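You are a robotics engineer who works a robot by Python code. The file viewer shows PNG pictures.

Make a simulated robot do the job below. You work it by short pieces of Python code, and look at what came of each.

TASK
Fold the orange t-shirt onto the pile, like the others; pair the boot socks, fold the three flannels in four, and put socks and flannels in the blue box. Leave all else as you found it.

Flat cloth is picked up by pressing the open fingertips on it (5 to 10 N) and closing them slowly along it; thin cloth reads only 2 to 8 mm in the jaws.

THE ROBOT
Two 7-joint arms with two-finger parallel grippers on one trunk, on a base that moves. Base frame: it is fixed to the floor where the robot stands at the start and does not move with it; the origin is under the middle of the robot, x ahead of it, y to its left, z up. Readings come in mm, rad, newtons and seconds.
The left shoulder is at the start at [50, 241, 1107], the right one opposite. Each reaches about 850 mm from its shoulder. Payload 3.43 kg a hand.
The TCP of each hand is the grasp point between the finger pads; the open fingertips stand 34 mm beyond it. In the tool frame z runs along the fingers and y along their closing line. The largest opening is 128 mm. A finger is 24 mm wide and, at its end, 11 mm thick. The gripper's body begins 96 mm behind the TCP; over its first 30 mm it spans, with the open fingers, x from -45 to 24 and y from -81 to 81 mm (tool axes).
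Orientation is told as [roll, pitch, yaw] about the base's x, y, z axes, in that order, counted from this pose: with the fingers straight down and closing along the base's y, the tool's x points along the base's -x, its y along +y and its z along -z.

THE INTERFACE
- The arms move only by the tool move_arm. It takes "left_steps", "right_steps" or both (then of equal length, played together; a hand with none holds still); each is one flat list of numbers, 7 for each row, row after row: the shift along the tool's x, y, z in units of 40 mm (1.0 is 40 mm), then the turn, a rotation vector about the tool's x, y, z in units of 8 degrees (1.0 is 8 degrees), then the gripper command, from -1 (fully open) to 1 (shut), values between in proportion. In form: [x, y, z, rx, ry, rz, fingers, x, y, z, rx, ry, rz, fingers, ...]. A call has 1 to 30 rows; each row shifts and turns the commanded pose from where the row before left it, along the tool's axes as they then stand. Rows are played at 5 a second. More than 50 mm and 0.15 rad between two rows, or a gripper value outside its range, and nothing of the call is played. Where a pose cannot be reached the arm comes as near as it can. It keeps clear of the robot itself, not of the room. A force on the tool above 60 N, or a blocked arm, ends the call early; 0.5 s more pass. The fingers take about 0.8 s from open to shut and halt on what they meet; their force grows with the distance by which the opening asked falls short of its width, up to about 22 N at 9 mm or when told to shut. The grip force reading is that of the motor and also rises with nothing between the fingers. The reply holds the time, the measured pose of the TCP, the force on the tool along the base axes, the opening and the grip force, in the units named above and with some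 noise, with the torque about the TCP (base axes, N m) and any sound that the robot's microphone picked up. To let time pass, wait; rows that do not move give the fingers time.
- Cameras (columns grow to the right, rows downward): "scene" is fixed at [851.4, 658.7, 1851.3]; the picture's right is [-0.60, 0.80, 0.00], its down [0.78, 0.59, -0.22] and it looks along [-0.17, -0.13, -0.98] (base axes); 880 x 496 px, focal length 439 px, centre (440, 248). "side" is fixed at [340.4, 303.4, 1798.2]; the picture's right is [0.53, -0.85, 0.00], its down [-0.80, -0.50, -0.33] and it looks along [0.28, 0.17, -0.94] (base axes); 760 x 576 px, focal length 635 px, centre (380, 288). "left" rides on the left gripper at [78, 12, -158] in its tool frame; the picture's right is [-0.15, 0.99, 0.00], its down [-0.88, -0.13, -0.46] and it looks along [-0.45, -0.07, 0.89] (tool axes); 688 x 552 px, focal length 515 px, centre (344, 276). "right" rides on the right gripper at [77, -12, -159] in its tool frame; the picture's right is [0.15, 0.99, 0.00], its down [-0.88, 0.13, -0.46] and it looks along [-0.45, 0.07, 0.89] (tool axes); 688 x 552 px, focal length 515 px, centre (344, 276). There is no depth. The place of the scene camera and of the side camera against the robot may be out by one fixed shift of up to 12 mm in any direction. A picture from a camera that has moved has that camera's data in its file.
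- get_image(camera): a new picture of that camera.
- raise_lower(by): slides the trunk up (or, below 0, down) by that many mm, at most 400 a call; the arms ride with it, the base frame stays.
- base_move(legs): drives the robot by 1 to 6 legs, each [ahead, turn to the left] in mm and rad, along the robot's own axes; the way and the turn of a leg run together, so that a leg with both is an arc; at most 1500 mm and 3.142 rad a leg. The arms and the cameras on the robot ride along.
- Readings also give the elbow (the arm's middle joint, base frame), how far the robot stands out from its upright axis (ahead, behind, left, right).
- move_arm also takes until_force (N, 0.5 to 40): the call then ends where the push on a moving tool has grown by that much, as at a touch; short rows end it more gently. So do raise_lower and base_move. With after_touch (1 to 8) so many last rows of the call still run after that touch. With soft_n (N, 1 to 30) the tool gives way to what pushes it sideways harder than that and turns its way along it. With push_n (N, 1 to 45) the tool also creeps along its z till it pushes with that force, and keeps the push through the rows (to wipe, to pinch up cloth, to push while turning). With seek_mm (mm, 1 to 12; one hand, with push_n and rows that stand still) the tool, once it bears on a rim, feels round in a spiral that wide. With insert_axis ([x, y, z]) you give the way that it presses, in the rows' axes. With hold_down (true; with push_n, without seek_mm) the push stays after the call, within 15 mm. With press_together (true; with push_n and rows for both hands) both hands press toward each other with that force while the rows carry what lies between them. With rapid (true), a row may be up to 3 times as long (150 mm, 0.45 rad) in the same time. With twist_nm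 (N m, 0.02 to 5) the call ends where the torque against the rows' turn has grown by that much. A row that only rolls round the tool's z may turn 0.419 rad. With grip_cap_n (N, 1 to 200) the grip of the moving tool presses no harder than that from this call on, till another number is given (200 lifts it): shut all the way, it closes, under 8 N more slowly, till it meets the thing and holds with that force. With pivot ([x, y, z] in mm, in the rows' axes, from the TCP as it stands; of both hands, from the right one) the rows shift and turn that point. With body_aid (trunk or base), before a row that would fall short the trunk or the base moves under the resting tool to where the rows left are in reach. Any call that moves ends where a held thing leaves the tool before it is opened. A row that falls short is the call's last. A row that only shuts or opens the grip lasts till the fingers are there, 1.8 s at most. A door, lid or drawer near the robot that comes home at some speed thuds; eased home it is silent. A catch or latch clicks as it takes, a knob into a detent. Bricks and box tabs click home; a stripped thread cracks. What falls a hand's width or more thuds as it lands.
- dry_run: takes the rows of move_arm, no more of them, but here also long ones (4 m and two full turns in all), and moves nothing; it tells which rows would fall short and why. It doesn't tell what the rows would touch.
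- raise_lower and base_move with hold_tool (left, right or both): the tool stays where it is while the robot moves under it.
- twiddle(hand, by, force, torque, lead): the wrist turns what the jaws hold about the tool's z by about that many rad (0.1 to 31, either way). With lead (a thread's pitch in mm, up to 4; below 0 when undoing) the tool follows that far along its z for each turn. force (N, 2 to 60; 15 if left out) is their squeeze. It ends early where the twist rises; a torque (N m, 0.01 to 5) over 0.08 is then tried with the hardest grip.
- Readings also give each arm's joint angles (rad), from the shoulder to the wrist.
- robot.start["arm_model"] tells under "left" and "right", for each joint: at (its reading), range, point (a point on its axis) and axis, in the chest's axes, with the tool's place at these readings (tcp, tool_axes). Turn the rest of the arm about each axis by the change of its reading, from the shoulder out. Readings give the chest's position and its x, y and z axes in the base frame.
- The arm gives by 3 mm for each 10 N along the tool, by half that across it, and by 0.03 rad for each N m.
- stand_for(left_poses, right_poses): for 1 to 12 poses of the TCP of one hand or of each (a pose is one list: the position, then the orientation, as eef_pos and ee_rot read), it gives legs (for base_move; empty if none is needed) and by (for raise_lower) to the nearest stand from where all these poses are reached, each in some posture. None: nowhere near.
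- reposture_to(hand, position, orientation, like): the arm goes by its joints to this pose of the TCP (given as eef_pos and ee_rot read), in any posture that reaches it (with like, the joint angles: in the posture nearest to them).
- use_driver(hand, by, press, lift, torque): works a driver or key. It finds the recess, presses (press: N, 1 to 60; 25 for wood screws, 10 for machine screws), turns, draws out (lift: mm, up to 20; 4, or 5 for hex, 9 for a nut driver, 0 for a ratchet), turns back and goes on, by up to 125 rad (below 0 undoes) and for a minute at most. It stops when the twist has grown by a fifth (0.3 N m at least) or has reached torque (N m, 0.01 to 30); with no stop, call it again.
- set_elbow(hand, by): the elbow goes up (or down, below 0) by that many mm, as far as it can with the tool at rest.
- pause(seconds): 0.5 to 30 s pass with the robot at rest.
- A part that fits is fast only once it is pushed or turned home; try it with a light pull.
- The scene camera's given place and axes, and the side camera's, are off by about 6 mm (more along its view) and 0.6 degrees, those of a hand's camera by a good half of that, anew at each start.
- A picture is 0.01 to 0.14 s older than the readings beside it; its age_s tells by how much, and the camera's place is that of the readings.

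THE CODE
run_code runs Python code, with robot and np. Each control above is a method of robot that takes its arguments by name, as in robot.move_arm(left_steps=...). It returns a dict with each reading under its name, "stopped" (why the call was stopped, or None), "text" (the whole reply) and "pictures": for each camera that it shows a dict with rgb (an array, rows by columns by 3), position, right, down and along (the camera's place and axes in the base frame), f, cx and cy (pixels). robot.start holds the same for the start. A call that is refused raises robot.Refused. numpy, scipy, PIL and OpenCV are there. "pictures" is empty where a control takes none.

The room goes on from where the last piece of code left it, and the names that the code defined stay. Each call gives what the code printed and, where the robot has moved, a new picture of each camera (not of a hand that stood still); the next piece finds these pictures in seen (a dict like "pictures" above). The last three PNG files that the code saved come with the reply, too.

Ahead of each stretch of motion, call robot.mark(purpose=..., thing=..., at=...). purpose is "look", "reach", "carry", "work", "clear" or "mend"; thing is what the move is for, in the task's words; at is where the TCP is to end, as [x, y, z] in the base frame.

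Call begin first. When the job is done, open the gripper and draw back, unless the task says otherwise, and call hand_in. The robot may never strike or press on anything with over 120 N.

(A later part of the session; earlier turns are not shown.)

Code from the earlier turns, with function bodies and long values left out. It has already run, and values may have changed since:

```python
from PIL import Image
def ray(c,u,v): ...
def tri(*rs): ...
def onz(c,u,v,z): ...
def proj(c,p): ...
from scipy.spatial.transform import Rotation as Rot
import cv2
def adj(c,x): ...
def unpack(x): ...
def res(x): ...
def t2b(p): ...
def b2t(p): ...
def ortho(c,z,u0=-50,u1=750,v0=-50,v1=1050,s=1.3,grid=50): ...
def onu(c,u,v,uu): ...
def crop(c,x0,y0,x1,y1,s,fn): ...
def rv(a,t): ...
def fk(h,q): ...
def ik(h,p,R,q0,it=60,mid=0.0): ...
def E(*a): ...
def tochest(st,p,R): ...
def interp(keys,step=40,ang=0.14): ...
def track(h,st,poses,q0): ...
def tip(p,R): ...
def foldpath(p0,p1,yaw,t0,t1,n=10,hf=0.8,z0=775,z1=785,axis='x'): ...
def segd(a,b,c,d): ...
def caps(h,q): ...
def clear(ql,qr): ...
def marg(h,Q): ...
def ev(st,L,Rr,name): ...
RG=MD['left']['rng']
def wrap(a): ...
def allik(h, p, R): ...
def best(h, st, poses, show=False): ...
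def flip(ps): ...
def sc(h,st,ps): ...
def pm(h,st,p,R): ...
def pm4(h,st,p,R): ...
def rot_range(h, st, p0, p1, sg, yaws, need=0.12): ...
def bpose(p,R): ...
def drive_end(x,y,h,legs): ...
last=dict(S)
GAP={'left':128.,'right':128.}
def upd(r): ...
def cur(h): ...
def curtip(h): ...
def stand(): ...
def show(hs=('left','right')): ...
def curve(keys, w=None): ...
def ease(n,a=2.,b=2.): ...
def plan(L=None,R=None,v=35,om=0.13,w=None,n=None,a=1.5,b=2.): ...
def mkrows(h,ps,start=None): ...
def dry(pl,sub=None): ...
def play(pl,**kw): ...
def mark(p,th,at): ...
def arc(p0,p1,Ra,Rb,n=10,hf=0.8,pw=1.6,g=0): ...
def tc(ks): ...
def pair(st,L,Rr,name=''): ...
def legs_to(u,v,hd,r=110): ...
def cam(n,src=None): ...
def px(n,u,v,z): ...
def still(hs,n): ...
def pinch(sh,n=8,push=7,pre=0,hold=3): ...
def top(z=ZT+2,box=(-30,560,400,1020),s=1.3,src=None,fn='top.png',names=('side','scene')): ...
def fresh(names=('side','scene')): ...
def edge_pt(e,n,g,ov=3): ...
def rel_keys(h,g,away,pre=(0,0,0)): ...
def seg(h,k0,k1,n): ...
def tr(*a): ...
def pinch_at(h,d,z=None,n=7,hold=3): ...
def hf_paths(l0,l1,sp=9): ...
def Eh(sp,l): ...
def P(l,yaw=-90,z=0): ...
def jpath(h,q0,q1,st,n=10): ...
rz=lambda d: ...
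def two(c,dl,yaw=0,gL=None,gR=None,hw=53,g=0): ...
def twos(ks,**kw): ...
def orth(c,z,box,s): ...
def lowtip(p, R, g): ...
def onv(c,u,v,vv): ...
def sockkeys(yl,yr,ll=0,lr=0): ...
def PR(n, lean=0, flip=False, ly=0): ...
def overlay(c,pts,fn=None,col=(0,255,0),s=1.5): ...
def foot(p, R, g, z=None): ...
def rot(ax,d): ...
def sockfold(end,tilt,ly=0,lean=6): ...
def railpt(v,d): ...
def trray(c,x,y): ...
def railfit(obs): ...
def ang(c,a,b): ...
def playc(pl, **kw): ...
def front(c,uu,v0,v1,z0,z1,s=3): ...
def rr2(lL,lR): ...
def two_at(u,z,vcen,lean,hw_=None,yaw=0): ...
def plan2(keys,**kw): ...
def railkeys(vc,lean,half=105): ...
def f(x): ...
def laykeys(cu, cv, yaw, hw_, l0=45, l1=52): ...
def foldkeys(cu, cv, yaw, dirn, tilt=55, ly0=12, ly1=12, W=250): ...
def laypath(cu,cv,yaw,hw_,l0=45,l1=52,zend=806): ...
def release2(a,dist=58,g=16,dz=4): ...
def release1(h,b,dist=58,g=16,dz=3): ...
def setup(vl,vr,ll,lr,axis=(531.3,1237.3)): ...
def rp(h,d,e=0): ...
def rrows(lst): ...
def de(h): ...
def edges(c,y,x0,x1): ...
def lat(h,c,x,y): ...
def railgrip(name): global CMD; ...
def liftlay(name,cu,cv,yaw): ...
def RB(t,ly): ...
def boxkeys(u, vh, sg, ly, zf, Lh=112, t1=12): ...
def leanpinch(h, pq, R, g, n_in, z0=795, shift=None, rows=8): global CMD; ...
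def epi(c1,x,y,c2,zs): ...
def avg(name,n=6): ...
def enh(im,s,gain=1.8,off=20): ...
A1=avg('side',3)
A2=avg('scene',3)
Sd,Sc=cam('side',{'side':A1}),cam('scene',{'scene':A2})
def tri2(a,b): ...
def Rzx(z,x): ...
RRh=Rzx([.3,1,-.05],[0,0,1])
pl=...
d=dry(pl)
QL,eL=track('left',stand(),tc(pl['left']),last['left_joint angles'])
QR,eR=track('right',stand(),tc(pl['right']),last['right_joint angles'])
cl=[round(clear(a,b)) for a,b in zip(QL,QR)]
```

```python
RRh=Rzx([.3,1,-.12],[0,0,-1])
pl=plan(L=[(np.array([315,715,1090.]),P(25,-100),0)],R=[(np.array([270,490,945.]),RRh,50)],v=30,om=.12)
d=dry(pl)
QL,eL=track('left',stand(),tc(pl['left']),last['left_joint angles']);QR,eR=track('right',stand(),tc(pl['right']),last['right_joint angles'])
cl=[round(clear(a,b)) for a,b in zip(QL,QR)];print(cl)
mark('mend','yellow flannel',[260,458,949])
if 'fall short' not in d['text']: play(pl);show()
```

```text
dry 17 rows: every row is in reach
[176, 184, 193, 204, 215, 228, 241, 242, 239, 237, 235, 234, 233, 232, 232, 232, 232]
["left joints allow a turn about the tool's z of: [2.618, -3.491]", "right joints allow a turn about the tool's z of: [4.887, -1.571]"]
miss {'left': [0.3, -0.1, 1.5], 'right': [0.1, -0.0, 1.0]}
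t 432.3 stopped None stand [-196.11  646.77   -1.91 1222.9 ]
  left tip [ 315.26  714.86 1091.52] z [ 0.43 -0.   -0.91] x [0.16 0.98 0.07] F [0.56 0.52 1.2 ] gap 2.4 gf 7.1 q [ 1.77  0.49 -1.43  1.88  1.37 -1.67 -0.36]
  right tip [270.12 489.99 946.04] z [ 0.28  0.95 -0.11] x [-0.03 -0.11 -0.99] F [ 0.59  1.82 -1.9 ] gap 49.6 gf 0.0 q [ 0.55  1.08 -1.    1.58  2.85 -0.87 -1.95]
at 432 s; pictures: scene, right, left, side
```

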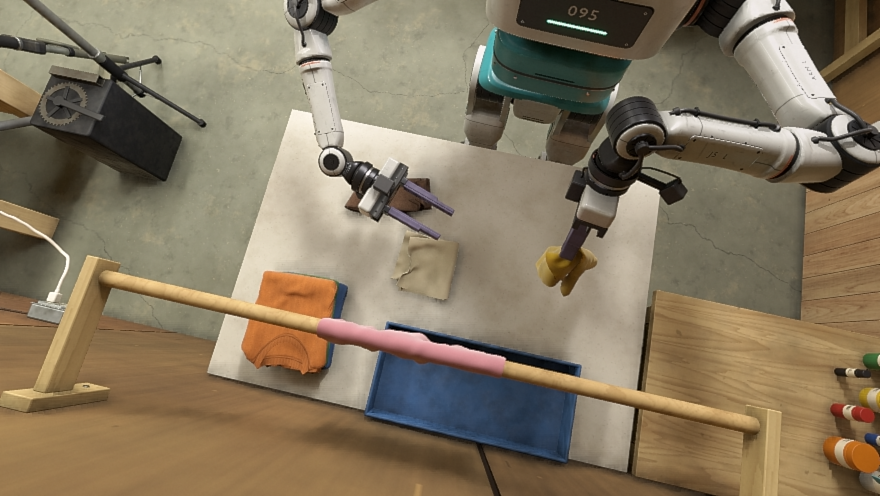

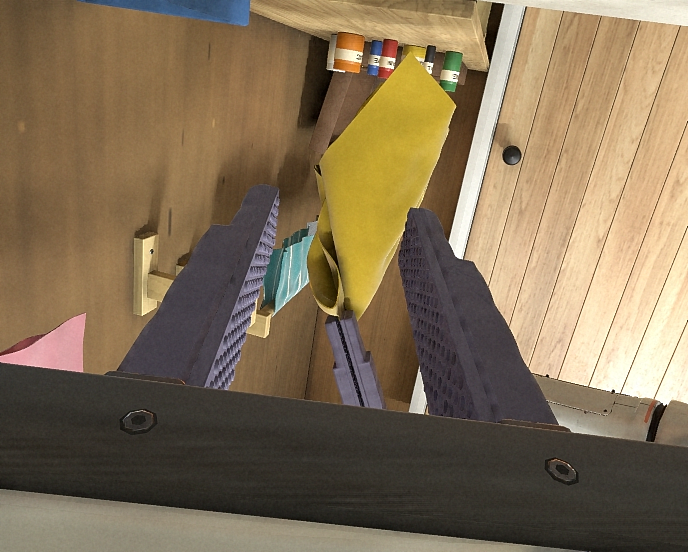

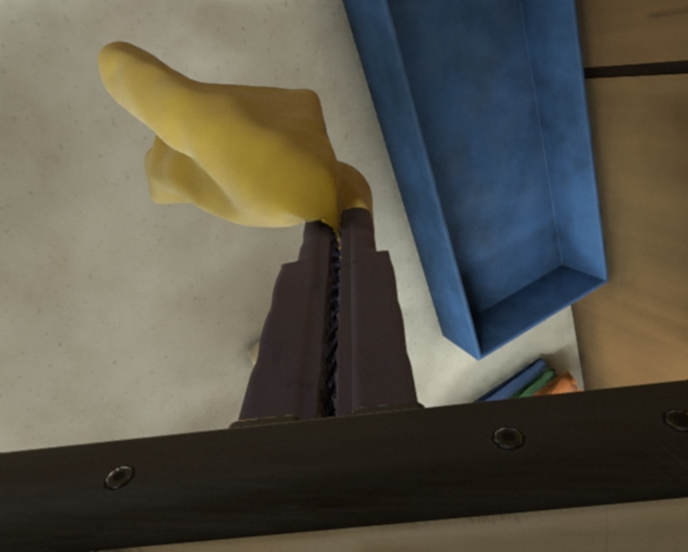

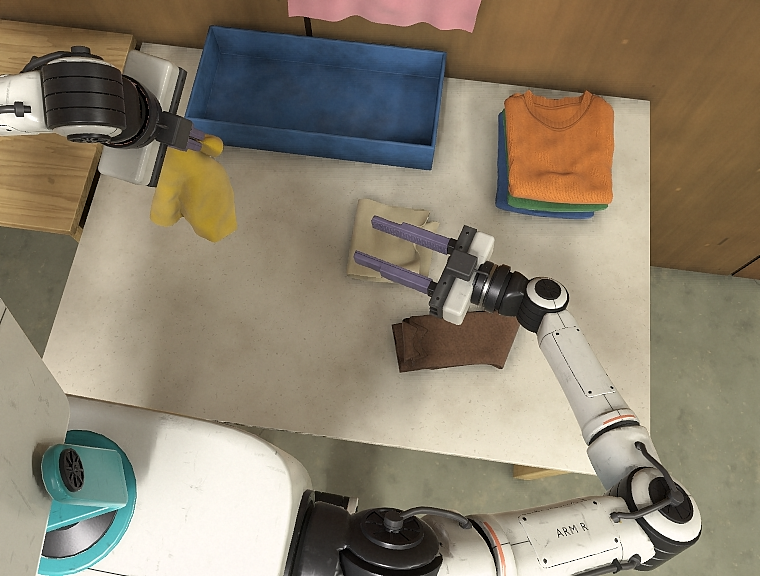

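```python
S1=fresh(('right','left','side','scene'));Rc_=S1['right']
Image.fromarray(enh(Rc_['rgb'][30:360,270:490][::-1,::-1],3.3,1.15,0)).save('a.png')
Image.fromarray(enh(S1['scene']['rgb'][225:310,520:615],9,1.4)).save('b.png')
r=robot.get_image(camera='left');print({k:v for k,v in r.items() if 'gap' in k or 'gripper' in k or k=='time_s'})
```

```text
{}
at 433 s; pictures: a.png, b.png
```

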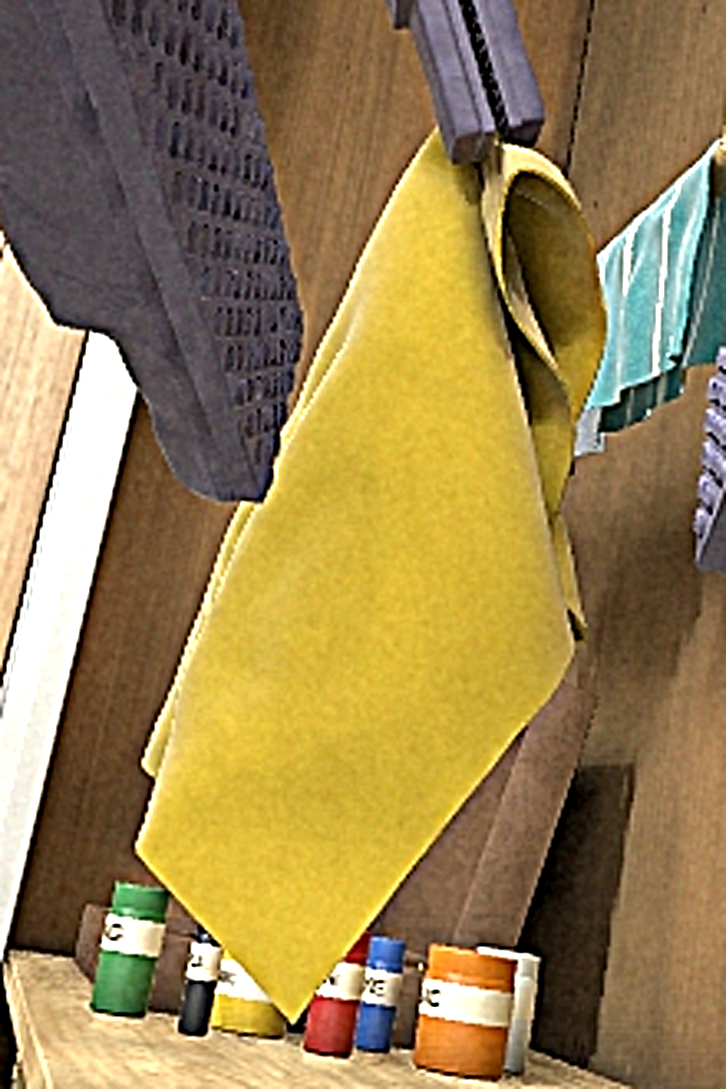

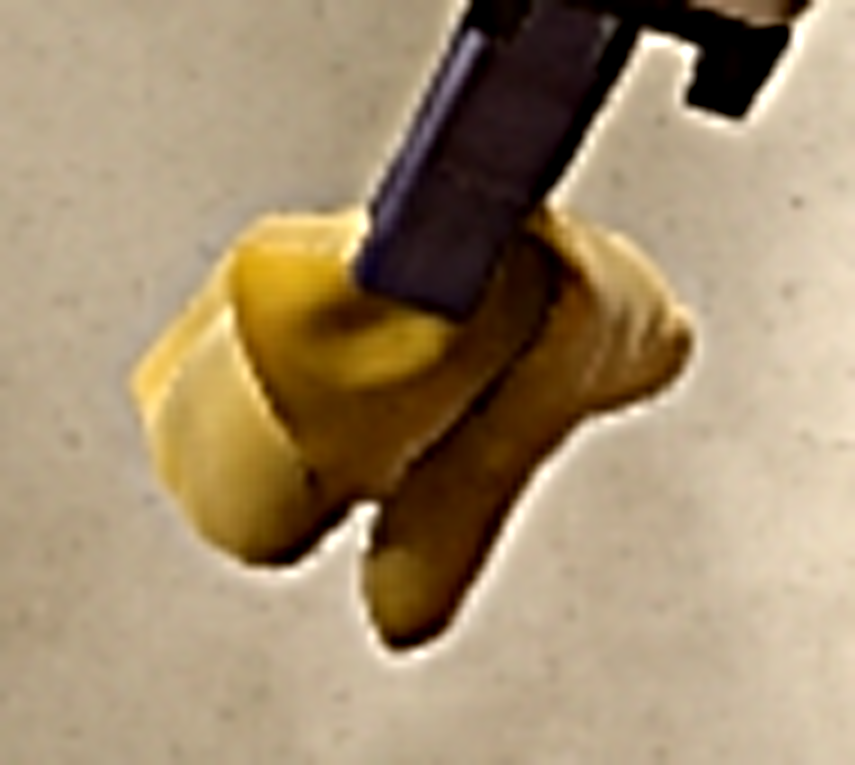

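```python
S1=fresh(('right','left','side','scene'))
Rc_,Lc,Sd,Sc=S1['right'],S1['left'],cam('side',S1),cam('scene',S1)
def proj(c,p):
    q=t2b(p)-c['position'];d=q@c['along'];return np.array([c['cx']+c['f']*(q@c['right'])/d,c['cy']+c['f']*(q@c['down'])/d])
def ymask(c):
    hsv=cv2.cvtColor(np.ascontiguousarray(c['rgb']),cv2.COLOR_RGB2HSV);return (hsv[...,0]>18)&(hsv[...,0]<32)&(hsv[...,1]>140)
def showepi(pts,cams,vs):
    ims=[]
    for c,(x0,y0,x1,y1),s in cams:
        im=enh(c['rgb'][y0:y1,x0:x1],s,1.3,10)
        for (x,y),col in zip(pts,((255,0,0),(0,0,255),(0,160,0))):
            for vv in vs:
                q=proj(c,onv(Rc_,x,y,vv));a=(int((q[0]-x0)*s),int((q[1]-y0)*s));cv2.circle(im,a,3,col,-1);cv2.putText(im,str(vv),(a[0]+3,a[1]-3),0,0.4,col,1)
        ims.append(im)
    H=max(i.shape[0] for i in ims);Image.fromarray(np.hstack([np.pad(i,((0,H-i.shape[0]),(0,0),(0,0))) for i in ims])).save('a.png')
Image.fromarray(enh(Rc_['rgb'][30:200,290:490],4.5,1.15,0)).save('b.png')
showepi([(402,50),(448,101),(315,165)],[(Lc,(70,20,390,280),2.3),(Sd,(135,130,265,260),4.6),(Sc,(520,225,615,320),6)],range(660,780,20))
```

```text
at 433 s; pictures: b.png, a.png
```

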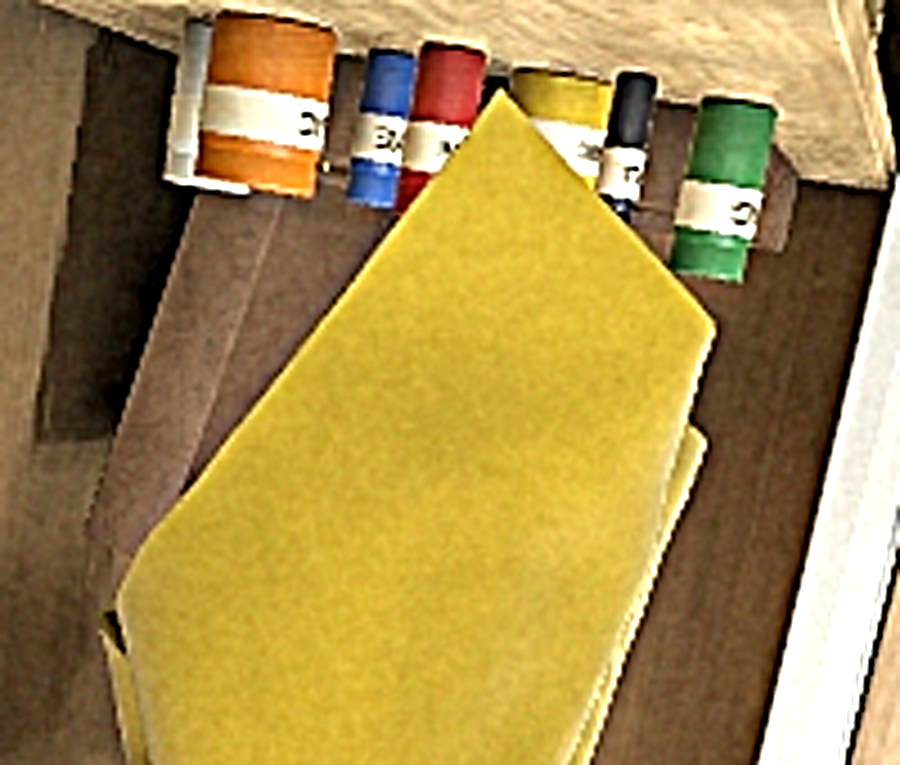

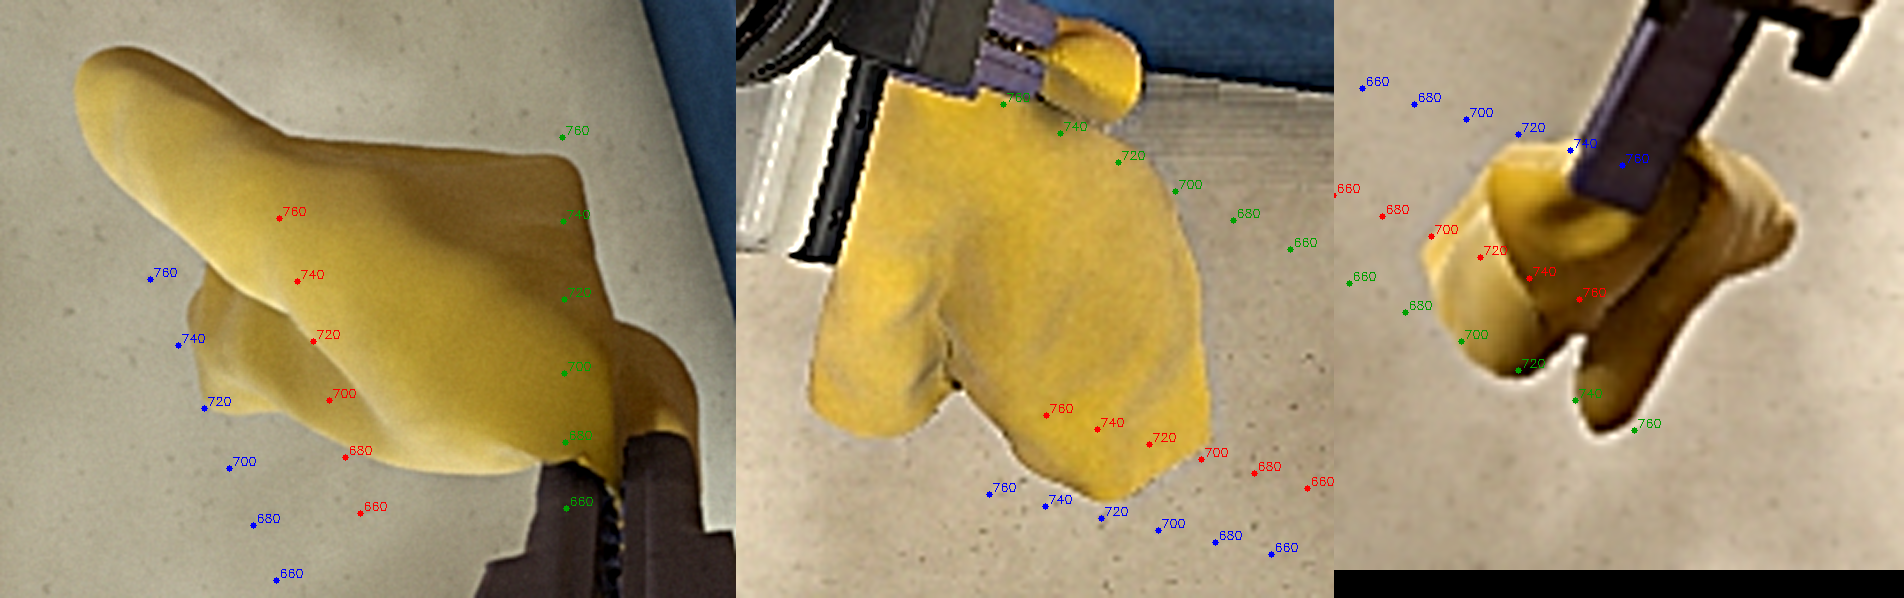

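```python
import inspect
S1=fresh(('side','scene','left','right'))
for n in S1: Image.fromarray(S1[n]['rgb']).save(n+'_f.png')
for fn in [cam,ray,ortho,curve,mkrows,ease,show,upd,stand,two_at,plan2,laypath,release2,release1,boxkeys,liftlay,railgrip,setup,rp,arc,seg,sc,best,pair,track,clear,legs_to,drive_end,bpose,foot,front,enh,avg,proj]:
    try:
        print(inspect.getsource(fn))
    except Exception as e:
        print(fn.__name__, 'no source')
print(curtip('left'),curtip('right'),GAP)
```

```text
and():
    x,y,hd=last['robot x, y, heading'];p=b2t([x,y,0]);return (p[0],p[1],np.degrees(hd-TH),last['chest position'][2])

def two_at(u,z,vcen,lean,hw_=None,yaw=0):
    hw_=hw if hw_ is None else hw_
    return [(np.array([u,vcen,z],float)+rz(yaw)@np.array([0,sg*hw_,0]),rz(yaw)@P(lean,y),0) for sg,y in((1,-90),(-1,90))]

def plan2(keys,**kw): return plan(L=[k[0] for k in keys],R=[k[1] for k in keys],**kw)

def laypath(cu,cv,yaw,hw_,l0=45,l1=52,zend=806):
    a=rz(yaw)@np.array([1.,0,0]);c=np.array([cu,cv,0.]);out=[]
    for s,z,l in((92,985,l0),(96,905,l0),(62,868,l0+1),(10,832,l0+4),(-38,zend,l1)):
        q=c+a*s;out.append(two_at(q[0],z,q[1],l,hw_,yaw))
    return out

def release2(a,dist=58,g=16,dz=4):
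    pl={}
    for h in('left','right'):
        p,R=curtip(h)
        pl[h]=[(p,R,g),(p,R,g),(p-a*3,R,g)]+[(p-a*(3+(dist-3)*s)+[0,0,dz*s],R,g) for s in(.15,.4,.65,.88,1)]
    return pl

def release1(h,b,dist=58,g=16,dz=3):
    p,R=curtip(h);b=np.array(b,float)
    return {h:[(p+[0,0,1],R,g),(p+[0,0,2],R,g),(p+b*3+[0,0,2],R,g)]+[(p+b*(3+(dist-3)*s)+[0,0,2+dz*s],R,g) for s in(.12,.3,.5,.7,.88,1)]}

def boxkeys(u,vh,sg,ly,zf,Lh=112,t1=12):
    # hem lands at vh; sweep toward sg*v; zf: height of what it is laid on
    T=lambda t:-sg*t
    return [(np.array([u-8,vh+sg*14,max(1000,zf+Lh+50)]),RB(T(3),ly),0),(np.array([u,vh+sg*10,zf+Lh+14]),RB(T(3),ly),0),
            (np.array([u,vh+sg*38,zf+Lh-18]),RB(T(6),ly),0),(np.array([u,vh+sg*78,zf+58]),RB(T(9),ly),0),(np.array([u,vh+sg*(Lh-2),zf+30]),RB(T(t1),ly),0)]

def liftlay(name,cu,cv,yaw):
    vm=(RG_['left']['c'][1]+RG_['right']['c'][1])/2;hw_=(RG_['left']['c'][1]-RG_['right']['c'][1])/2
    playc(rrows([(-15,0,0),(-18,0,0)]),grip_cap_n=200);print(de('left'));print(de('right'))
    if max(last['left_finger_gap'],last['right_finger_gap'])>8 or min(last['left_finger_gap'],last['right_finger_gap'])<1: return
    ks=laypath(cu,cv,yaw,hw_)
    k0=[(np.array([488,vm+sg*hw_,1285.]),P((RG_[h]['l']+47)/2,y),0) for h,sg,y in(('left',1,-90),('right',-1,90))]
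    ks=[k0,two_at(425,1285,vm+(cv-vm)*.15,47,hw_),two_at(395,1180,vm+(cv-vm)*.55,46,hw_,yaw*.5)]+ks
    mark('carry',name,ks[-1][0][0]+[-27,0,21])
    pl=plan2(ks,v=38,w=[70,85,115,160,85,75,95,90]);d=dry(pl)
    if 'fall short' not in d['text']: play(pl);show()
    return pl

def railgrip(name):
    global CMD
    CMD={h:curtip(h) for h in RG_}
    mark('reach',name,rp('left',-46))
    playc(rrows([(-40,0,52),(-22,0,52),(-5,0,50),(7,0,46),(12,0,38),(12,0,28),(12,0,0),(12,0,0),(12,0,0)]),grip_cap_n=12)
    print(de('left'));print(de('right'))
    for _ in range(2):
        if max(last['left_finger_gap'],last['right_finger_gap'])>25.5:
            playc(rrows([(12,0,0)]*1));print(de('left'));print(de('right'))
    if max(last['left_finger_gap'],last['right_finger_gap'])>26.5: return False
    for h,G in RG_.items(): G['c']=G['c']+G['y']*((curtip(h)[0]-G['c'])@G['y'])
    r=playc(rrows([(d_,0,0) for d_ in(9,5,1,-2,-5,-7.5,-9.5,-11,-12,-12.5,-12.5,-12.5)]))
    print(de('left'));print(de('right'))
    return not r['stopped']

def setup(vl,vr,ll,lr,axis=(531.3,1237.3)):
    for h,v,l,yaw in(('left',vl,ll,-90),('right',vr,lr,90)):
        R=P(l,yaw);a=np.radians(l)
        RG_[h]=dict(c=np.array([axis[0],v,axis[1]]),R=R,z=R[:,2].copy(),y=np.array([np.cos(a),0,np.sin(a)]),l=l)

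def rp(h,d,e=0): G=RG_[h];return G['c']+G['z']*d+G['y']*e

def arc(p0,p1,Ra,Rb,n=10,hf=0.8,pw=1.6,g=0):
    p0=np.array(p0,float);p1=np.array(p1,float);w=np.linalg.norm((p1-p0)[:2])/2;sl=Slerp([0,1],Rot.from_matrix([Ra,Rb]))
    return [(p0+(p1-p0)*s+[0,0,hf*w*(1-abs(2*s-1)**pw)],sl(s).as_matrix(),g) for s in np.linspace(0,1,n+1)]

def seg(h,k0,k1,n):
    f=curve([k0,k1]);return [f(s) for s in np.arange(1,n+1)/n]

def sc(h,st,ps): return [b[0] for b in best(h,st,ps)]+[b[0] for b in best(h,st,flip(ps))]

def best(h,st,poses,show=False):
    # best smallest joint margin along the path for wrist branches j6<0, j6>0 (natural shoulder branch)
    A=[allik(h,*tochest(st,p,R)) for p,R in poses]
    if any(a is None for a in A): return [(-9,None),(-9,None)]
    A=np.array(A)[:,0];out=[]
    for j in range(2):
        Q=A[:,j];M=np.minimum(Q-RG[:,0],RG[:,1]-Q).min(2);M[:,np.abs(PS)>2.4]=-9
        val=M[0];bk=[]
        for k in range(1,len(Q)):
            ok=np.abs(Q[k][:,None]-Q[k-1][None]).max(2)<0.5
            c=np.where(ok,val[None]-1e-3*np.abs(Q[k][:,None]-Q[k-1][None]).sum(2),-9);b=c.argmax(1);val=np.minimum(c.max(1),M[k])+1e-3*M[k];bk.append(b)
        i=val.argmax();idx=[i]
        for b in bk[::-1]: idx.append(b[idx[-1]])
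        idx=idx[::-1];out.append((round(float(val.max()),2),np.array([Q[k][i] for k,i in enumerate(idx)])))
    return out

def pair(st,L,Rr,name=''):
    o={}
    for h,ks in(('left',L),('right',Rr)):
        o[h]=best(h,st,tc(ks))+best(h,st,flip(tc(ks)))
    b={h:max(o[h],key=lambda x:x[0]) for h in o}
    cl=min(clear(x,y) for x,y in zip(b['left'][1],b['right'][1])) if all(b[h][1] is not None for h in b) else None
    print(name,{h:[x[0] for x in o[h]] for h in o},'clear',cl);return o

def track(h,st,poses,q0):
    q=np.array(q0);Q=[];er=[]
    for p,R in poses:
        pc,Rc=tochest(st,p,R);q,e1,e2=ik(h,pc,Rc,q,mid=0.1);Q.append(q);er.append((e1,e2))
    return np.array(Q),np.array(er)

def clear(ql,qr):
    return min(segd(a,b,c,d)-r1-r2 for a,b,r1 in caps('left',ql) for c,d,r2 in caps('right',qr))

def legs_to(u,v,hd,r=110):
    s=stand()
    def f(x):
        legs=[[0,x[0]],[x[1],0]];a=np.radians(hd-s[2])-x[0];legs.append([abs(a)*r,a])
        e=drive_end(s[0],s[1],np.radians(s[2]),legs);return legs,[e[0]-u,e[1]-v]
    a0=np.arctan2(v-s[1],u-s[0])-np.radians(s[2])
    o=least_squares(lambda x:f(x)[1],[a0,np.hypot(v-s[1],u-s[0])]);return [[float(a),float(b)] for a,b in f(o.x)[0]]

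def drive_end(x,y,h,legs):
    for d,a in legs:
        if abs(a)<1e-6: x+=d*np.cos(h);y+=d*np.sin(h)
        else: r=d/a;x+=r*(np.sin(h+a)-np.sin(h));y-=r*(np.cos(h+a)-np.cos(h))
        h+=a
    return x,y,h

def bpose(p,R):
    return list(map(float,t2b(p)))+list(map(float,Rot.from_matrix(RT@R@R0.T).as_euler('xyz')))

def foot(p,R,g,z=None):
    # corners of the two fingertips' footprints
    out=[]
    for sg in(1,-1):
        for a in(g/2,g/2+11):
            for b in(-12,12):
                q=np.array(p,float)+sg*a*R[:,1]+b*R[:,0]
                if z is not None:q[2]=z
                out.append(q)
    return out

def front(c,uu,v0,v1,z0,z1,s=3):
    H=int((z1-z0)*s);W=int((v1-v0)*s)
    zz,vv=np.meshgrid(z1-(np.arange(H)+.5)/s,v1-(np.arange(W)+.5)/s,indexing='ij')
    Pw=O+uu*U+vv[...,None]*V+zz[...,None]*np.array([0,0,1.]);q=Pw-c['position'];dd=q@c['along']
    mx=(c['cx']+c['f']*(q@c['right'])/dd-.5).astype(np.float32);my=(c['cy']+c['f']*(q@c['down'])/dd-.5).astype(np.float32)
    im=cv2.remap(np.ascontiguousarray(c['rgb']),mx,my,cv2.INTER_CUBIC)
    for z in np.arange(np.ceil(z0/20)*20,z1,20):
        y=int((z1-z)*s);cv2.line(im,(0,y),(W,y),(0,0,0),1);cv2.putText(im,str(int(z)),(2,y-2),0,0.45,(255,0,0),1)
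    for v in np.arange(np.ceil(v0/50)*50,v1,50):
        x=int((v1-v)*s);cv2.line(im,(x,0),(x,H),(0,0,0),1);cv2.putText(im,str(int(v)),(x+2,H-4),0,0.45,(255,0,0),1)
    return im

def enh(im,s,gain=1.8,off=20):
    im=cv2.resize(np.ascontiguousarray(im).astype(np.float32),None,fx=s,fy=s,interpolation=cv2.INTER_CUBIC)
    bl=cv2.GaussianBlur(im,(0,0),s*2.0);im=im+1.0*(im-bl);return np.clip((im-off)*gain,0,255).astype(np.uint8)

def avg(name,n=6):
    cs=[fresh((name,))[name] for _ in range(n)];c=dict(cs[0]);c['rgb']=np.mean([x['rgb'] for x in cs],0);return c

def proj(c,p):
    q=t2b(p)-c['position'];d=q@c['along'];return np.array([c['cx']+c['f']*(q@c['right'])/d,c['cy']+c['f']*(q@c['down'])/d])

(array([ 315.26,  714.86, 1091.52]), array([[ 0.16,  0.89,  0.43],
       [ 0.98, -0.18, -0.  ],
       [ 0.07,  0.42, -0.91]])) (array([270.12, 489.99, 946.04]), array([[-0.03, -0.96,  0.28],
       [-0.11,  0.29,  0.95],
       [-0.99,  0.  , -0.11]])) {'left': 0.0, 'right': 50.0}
at 433 s; pictures: scene_f.png, left_f.png, right_f.png
```

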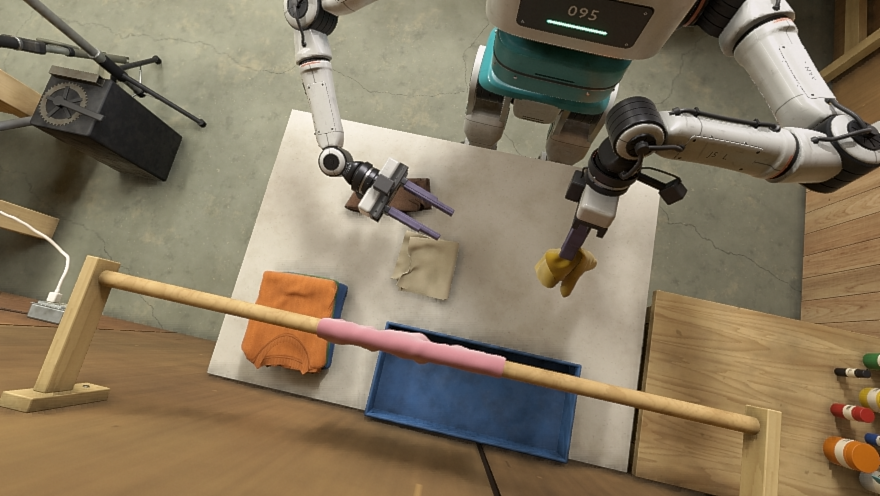

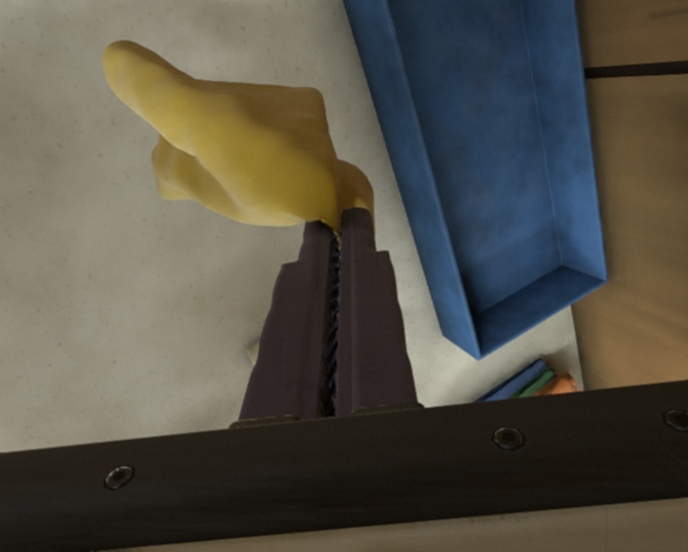

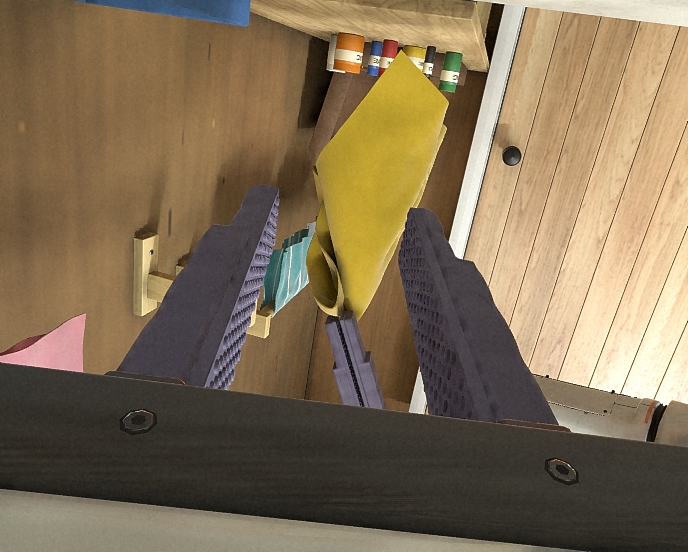

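```python
A={n:avg(n,6) for n in('side','scene','left','right')}
Image.fromarray(enh(A['right']['rgb'][30:350,280:470][::-1,::-1],3.5,1.4,10)).save('r.png')
Image.fromarray(enh(A['left']['rgb'][20:260,80:400],3,1.6,10)).save('l.png')
q=proj(A['side'],[315,715,1000]);print(q)
x,y=int(q[0]),int(q[1])
a=enh(A['side']['rgb'][max(0,y-80):y+80,max(0,x-80):x+80],4.5,1.3,10);b=enh(A['scene']['rgb'][225:315,520:610],8,1.3,10)
print(a.shape,b.shape)
Image.fromarray(np.hstack([a,b[:a.shape[0]]])).save('s.png')
```

```text
[211.92 176.36]
(720, 720, 3) (720, 720, 3)
at 433 s; pictures: r.png, l.png, s.png
```

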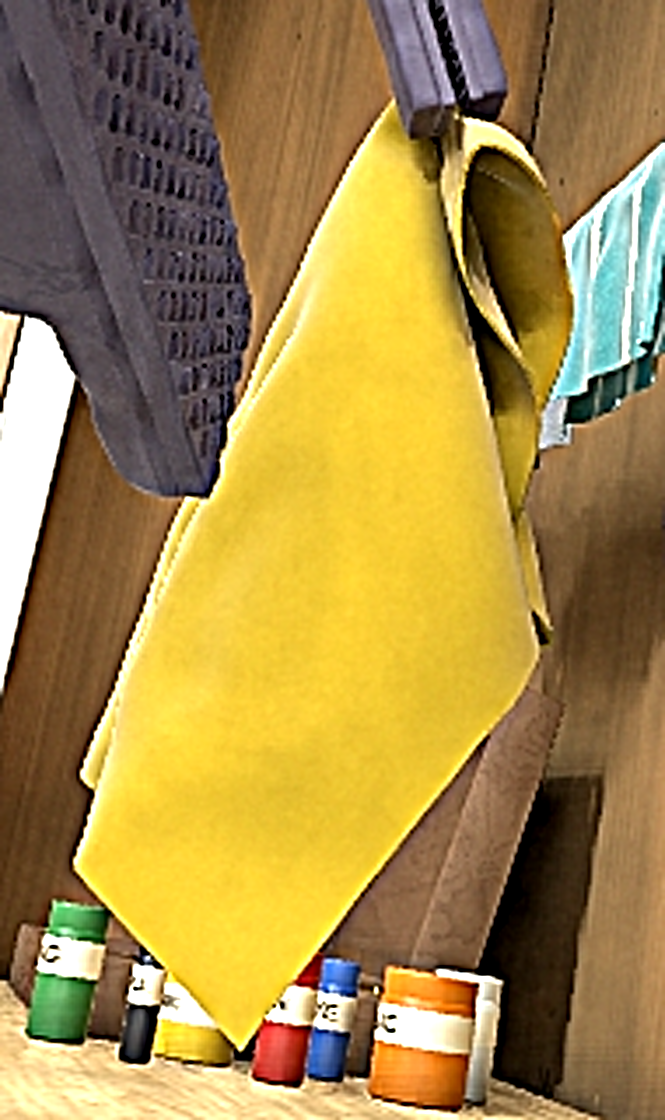

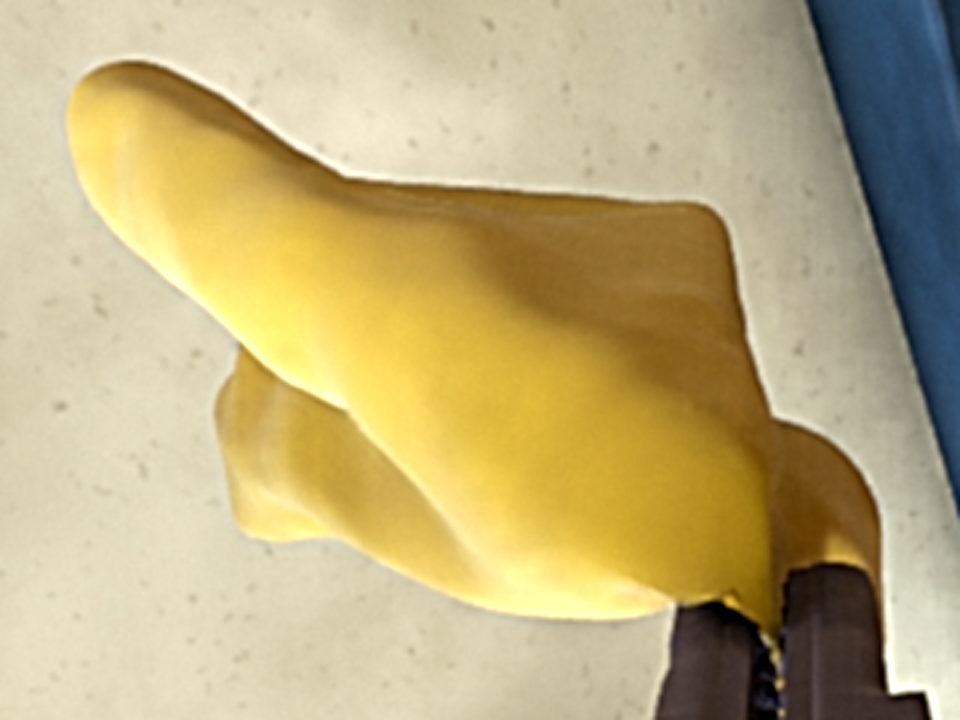

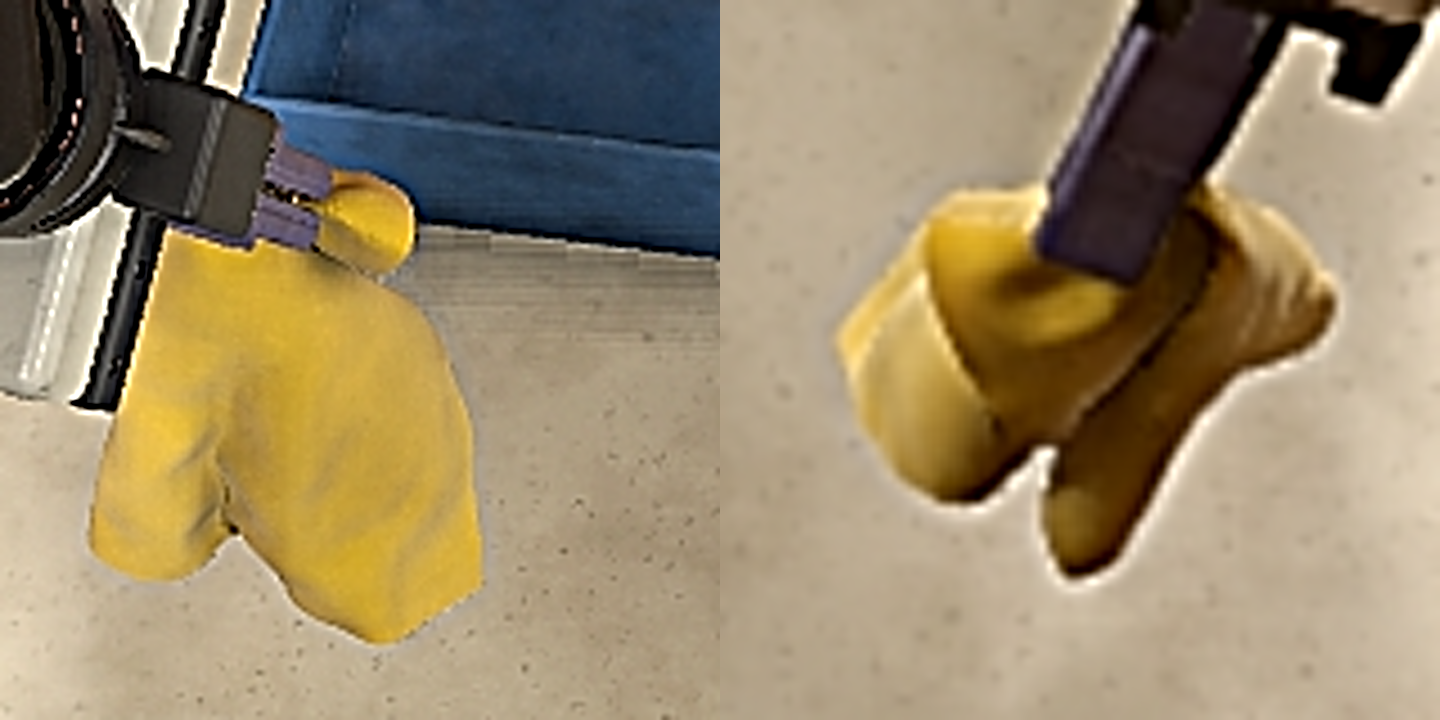

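```python
print([k for k in last.keys()])
print(RG)
C1=onv(A['right'],402,50,698);Ea=onv(A['right'],448,101,722);Eb=onv(A['right'],315,165,710)
print(C1,Ea,Eb,np.linalg.norm(Ea-C1),np.linalg.norm(Eb-C1),np.degrees(np.arccos((Ea-C1)@(Eb-C1)/np.linalg.norm(Ea-C1)/np.linalg.norm(Eb-C1))))
print(stand(),last['left_elbow'] if 'left_elbow' in last else '')
```

```text
['stopped', 'text', 'time_s', 'left_eef_pos', 'left_ee_rot', 'left_force', 'left_moment', 'left_finger_gap', 'left_gripper_force', 'left_joint angles', 'left_elbow', 'right_eef_pos', 'right_ee_rot', 'right_force', 'right_moment', 'right_finger_gap', 'right_gripper_force', 'right_joint angles', 'right_elbow', 'trunk travel left (down, up)', 'robot x, y, heading', 'stands out', 'chest position', 'chest axes', 'pictures', 'arm_model', "left joints allow a turn about the tool's z of", "right joints allow a turn about the tool's z of", 'left_mean force', 'right_mean force', 'stopped in row 9 (left hand)', 'stopped in row 6 (left hand)']
[[-1.15  2.97]
 [-0.4   2.57]
 [-2.57  2.57]
 [ 0.03  2.51]
 [-2.86  2.86]
 [-2.01  2.01]
 [-3.    3.  ]]
[297.18 698.   861.41] [259.19 722.   890.82] [355.46 710.   956.54] 53.70016582414601 112.21366731008007 81.68311124707678
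(np.float64(-196.11373939694917), np.float64(646.7698751643421), np.float64(-1.907635198508136), 1222.9) [320.0, 937.0, 1281.0]
at 433 s; pictures: none, as the robot has not moved
```

```python
def RH(phi,psi,roll=0):
    # fingers heading phi (deg from u), pitched up by psi; camera underneath
    a,b=np.radians([phi,psi]);z=[np.cos(a)*np.cos(b),np.sin(a)*np.cos(b),np.sin(b)]
    return Rzx(z,[0,0,-1])@Rot.from_euler('z',roll,degrees=True).as_matrix()
def mg(h,keys,st=None,q0=None,pr=True):
    st=st or stand();q0=last[h+'_joint angles'] if q0 is None else q0
    ps=interp(tc(keys));Q,er=track(h,st,ps,q0);M=np.minimum(Q-RG[:,0],RG[:,1]-Q)
    if pr: print(h,'margin',M.min().round(2),'joint',np.unravel_index(M.argmin(),M.shape),'of',len(ps),'err',er.max(0).round(2),'qend',Q[-1].round(2))
    return Q,er
st=stand()
for phi in(60,75,90):
  for psi in(10,20,30):
    for p in([300,690,1030],[300,650,1100],[340,690,1100]):
        R=RH(phi,psi);print(phi,psi,p,sc('right',st,tc([(np.array(p,float),R)])),end=' ')
        mg('right',[curtip('right'),(np.array(p,float),R)])
```

```text
60 10 [300, 690, 1030] [0.41, 0.69, 0.69, 0.69] right margin 0.49 joint (np.int64(0), np.int64(4)) of 7 err [0.19 0.  ] qend [ 0.11  0.2  -0.39  1.83  1.73 -0.63 -1.35]
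60 10 [300, 650, 1100] [0.51, 0.51, 0.51, 0.51] right margin 0.49 joint (np.int64(0), np.int64(4)) of 7 err [0.19 0.  ] qend [ 0.19  0.36 -0.36  2.    1.65 -0.6  -1.02]
60 10 [340, 690, 1100] [0.68, 0.68, 0.68, 0.68] right margin 0.49 joint (np.int64(0), np.int64(4)) of 8 err [0.19 0.  ] qend [ 0.33  0.25 -0.44  1.83  1.6  -0.58 -1.03]
60 20 [300, 690, 1030] [0.13, 0.84, 0.81, 0.54] right margin 0.41 joint (np.int64(6), np.int64(1)) of 7 err [0.19 0.  ] qend [ 0.05  0.01 -0.25  1.67  1.94 -0.82 -1.7 ]
60 20 [300, 650, 1100] [0.21, 0.64, 0.64, 0.64] right margin 0.49 joint (np.int64(0), np.int64(4)) of 7 err [0.19 0.  ] qend [ 0.09  0.12 -0.22  1.88  1.85 -0.76 -1.4 ]
60 20 [340, 690, 1100] [0.18, 0.8, 0.8, 0.8] right margin 0.46 joint (np.int64(7), np.int64(1)) of 8 err [0.19 0.  ] qend [ 0.23  0.05 -0.3   1.71  1.84 -0.71 -1.45]
60 30 [300, 690, 1030] [0.13, 0.93, 0.78, 0.3] right margin 0.3 joint (np.int64(6), np.int64(1)) of 7 err [0.19 0.  ] qend [ 0.07 -0.1  -0.19  1.48  2.13 -0.99 -1.97]
60 30 [300, 650, 1100] [0.18, 0.79, 0.79, 0.52] right margin 0.37 joint (np.int64(6), np.int64(1)) of 7 err [0.19 0.  ] qend [ 0.07 -0.03 -0.15  1.73  2.04 -0.91 -1.68]
60 30 [340, 690, 1100] [0.15, 0.95, 0.83, 0.44] right margin 0.33 joint (np.int64(7), np.int64(1)) of 8 err [0.19 0.  ] qend [ 0.21 -0.07 -0.23  1.55  2.07 -0.85 -1.77]
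75 10 [300, 690, 1030] [0.46, 0.92, 0.59, 0.92] right margin 0.49 joint (np.int64(0), np.int64(4)) of 7 err [0.19 0.  ] qend [ 0.27  0.16 -0.3   1.6   1.87 -1.01 -1.4 ]
75 10 [300, 650, 1100] [0.58, 0.76, 0.58, 0.76] right margin 0.49 joint (np.int64(0), np.int64(4)) of 7 err [0.19 0.  ] qend [ 0.33  0.26 -0.24  1.75  1.87 -1.01 -1.17]
75 10 [340, 690, 1100] [0.54, 0.94, 0.62, 0.94] right margin 0.49 joint (np.int64(0), np.int64(4)) of 8 err [0.19 0.  ] qend [ 0.46  0.17 -0.31  1.58  1.83 -0.98 -1.22]
75 20 [300, 690, 1030] [0.29, 1.0, 0.59, 0.86] right margin 0.43 joint (np.int64(6), np.int64(1)) of 7 err [0.19 0.  ] qend [ 0.24  0.03 -0.21  1.45  1.99 -1.13 -1.62]
75 20 [300, 650, 1100] [0.35, 0.87, 0.61, 0.87] right margin 0.49 joint (np.int64(0), np.int64(4)) of 7 err [0.19 0.  ] qend [ 0.27  0.11 -0.15  1.65  1.96 -1.1  -1.37]
75 20 [340, 690, 1100] [0.41, 1.0, 0.62, 0.92] right margin 0.44 joint (np.int64(7), np.int64(1)) of 8 err [0.19 0.  ] qend [ 0.4   0.04 -0.22  1.46  1.95 -1.06 -1.44]
75 30 [300, 690, 1030] [0.28, 0.88, 0.63, 0.74] right margin 0.33 joint (np.int64(6), np.int64(1)) of 7 err [0.19 0.  ] qend [ 0.25 -0.07 -0.15  1.26  2.11 -1.26 -1.82]
75 30 [300, 650, 1100] [0.35, 1.0, 0.63, 0.87] right margin 0.39 joint (np.int64(6), np.int64(1)) of 7 err [0.19 0.  ] qend [ 0.25 -0.01 -0.09  1.51  2.07 -1.2  -1.56]
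75 30 [340, 690, 1100] [0.37, 0.9, 0.68, 0.78] right margin 0.34 joint (np.int64(7), np.int64(1)) of 8 err [0.19 0.  ] qend [ 0.39 -0.06 -0.16  1.31  2.09 -1.16 -1.66]
90 10 [300, 690, 1030] [0.42, 0.96, 0.42, 0.95] right margin 0.49 joint (np.int64(0), np.int64(4)) of 7 err [0.19 0.  ] qend [ 0.49  0.13 -0.31  1.28  1.97 -1.33 -1.47]
90 10 [300, 650, 1100] [0.45, 1.07, 0.45, 1.07] right margin 0.49 joint (np.int64(0), np.int64(4)) of 7 err [0.19 0.  ] qend [ 0.53  0.21 -0.24  1.44  2.   -1.34 -1.26]
90 10 [340, 690, 1100] [0.43, 0.93, 0.43, 0.93] right margin 0.49 joint (np.int64(0), np.int64(4)) of 8 err [0.19 0.  ] qend [ 0.67  0.11 -0.29  1.22  1.96 -1.33 -1.34]
90 20 [300, 690, 1030] [0.46, 0.87, 0.46, 0.84] right margin 0.44 joint (np.int64(6), np.int64(1)) of 7 err [0.19 0.  ] qend [ 0.47  0.03 -0.23  1.13  2.05 -1.42 -1.62]
90 20 [300, 650, 1100] [0.46, 0.96, 0.46, 0.96] right margin 0.49 joint (np.int64(0), np.int64(4)) of 7 err [0.19 0.  ] qend [ 0.48  0.1  -0.16  1.34  2.06 -1.4  -1.38]
90 20 [340, 690, 1100] [0.48, 0.85, 0.48, 0.85] right margin 0.42 joint (np.int64(7), np.int64(1)) of 8 err [0.19 0.  ] qend [ 0.63  0.02 -0.21  1.11  2.04 -1.38 -1.48]
90 30 [300, 690, 1030] [0.48, 0.7, 0.54, 0.7] right margin 0.35 joint (np.int64(6), np.int64(1)) of 7 err [0.19 0.  ] qend [ 0.49 -0.05 -0.17  0.94  2.15 -1.53 -1.77]
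90 30 [300, 650, 1100] [0.51, 0.83, 0.54, 0.83] right margin 0.41 joint (np.int64(6), np.int64(1)) of 7 err [0.19 0.  ] qend [ 0.46  0.   -0.1   1.22  2.13 -1.47 -1.51]
90 30 [340, 690, 1100] [0.56, 0.75, 0.56, 0.75] right margin 0.34 joint (np.int64(7), np.int64(1)) of 8 err [0.19 0.  ] qend [ 0.62 -0.06 -0.15  0.96  2.13 -1.46 -1.63]
at 433 s; pictures: none, as the robot has not moved
```

```python
pL,RL=curtip('left')
kL=(np.array([322.,684,1280]),rz(-84)@RL,0)
C1n=kL[0]+rz(-84)@(C1-pL);print('C1 expected',C1n)
Rg=RH(76,26)
kR=(C1n+[0,0,14]-Rg[:,2]*100,Rg,50)
QL,_=mg('left',[(pL,RL),kL[:2]])
g1=(C1n+[0,0,20]+Rg[:,2]*10,Rg)
hang=(np.array([300,570,1225.]),P(25,90))
lay=[(np.array([330,565,1060.]),P(25,90)),(np.array([230,565,930.]),P(15,90)),(np.array([360,565,810.]),P(-10,90))]
QR,_=mg('right',[curtip('right'),kR[:2],g1,hang]+lay)
print(QR[::3].round(2))
pl=plan(L=[kL],R=[kR],v=16,om=0.1,a=3,b=4);dry(pl)
```

```text
C1 expected [ 303.34  700.22 1049.88]
left margin 0.31 joint (np.int64(11), np.int64(5)) of 12 err [0.07 0.  ] qend [ 2.12  0.38 -1.49  1.05  2.17 -1.7  -2.33]
right margin 0.34 joint (np.int64(37), np.int64(1)) of 38 err [0.19 0.  ] qend [ 1.33 -0.06 -1.64  0.49  1.59 -1.48 -1.05]
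[[ 0.22  0.85 -0.43  1.57  2.37 -1.02 -1.63]
 [ 0.15  0.29 -0.06  1.49  2.08 -1.3  -1.57]
 [ 0.21  0.01 -0.07  1.41  2.05 -1.3  -1.65]
 [ 0.3   0.06 -0.27  1.57  1.93 -1.02 -1.47]
 [ 0.5   0.36 -0.41  1.87  1.57 -0.94 -0.91]
 [ 0.87  0.52 -0.56  1.98  1.36 -1.17 -0.49]
 [ 1.37  0.58 -0.87  1.92  1.43 -1.42 -0.3 ]
 [ 1.96  0.52 -1.36  1.75  1.66 -1.51 -0.29]
 [ 2.23  0.4  -1.69  1.67  1.77 -1.51 -0.35]
 [ 2.02  0.43 -1.73  1.78  1.55 -1.4  -0.25]
 [ 1.81  0.46 -1.75  1.94  1.4  -1.38 -0.1 ]
 [ 1.59  0.44 -1.76  1.84  1.36 -1.36 -0.17]
 [ 1.39  0.18 -1.68  1.04  1.56 -1.42 -0.74]]
dry 19 rows: every row is in reach
at 433 s; pictures: scene, side
```

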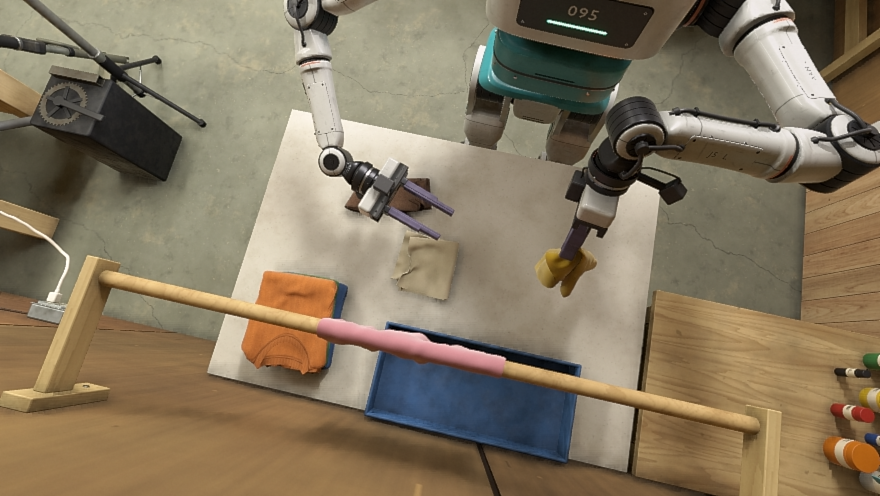

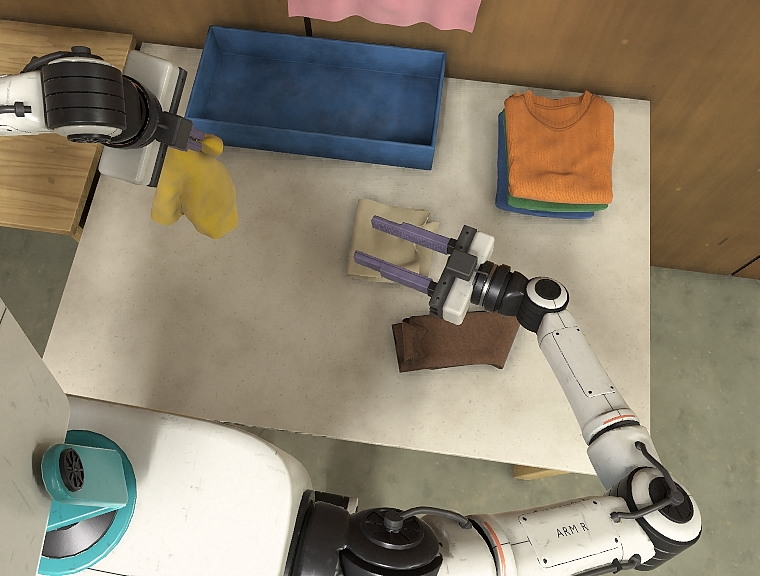

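```python
mark('mend','yellow flannel',tip(*kR[:2])[0])
play(pl);show()
```

```text
["left joints allow a turn about the tool's z of: [0.698, -5.411]", "right joints allow a turn about the tool's z of: [5.061, -1.222]"]
miss {'left': [-0.4, 0.5, -0.1], 'right': [0.0, 0.6, 0.4]}
t 437.7 stopped None stand [-196.11  646.77   -1.91 1222.3 ]
  left tip [ 321.58  684.53 1279.87] z [ 0.05 -0.43 -0.9 ] x [ 1.   -0.05  0.08] F [1.2  0.23 2.3 ] gap 2.4 gf 7.2 q [ 1.93  0.35 -1.1   1.09  1.88 -1.86 -2.21]
  right tip [ 281.63  613.6  1020.4 ] z [0.22 0.87 0.44] x [ 0.11  0.42 -0.9 ] F [ 2.63  4.41 -0.7 ] gap 49.6 gf 0.0 q [ 0.24  0.35 -0.4   1.4   2.52 -1.14 -1.89]
at 438 s; pictures: scene, right, left, side
```

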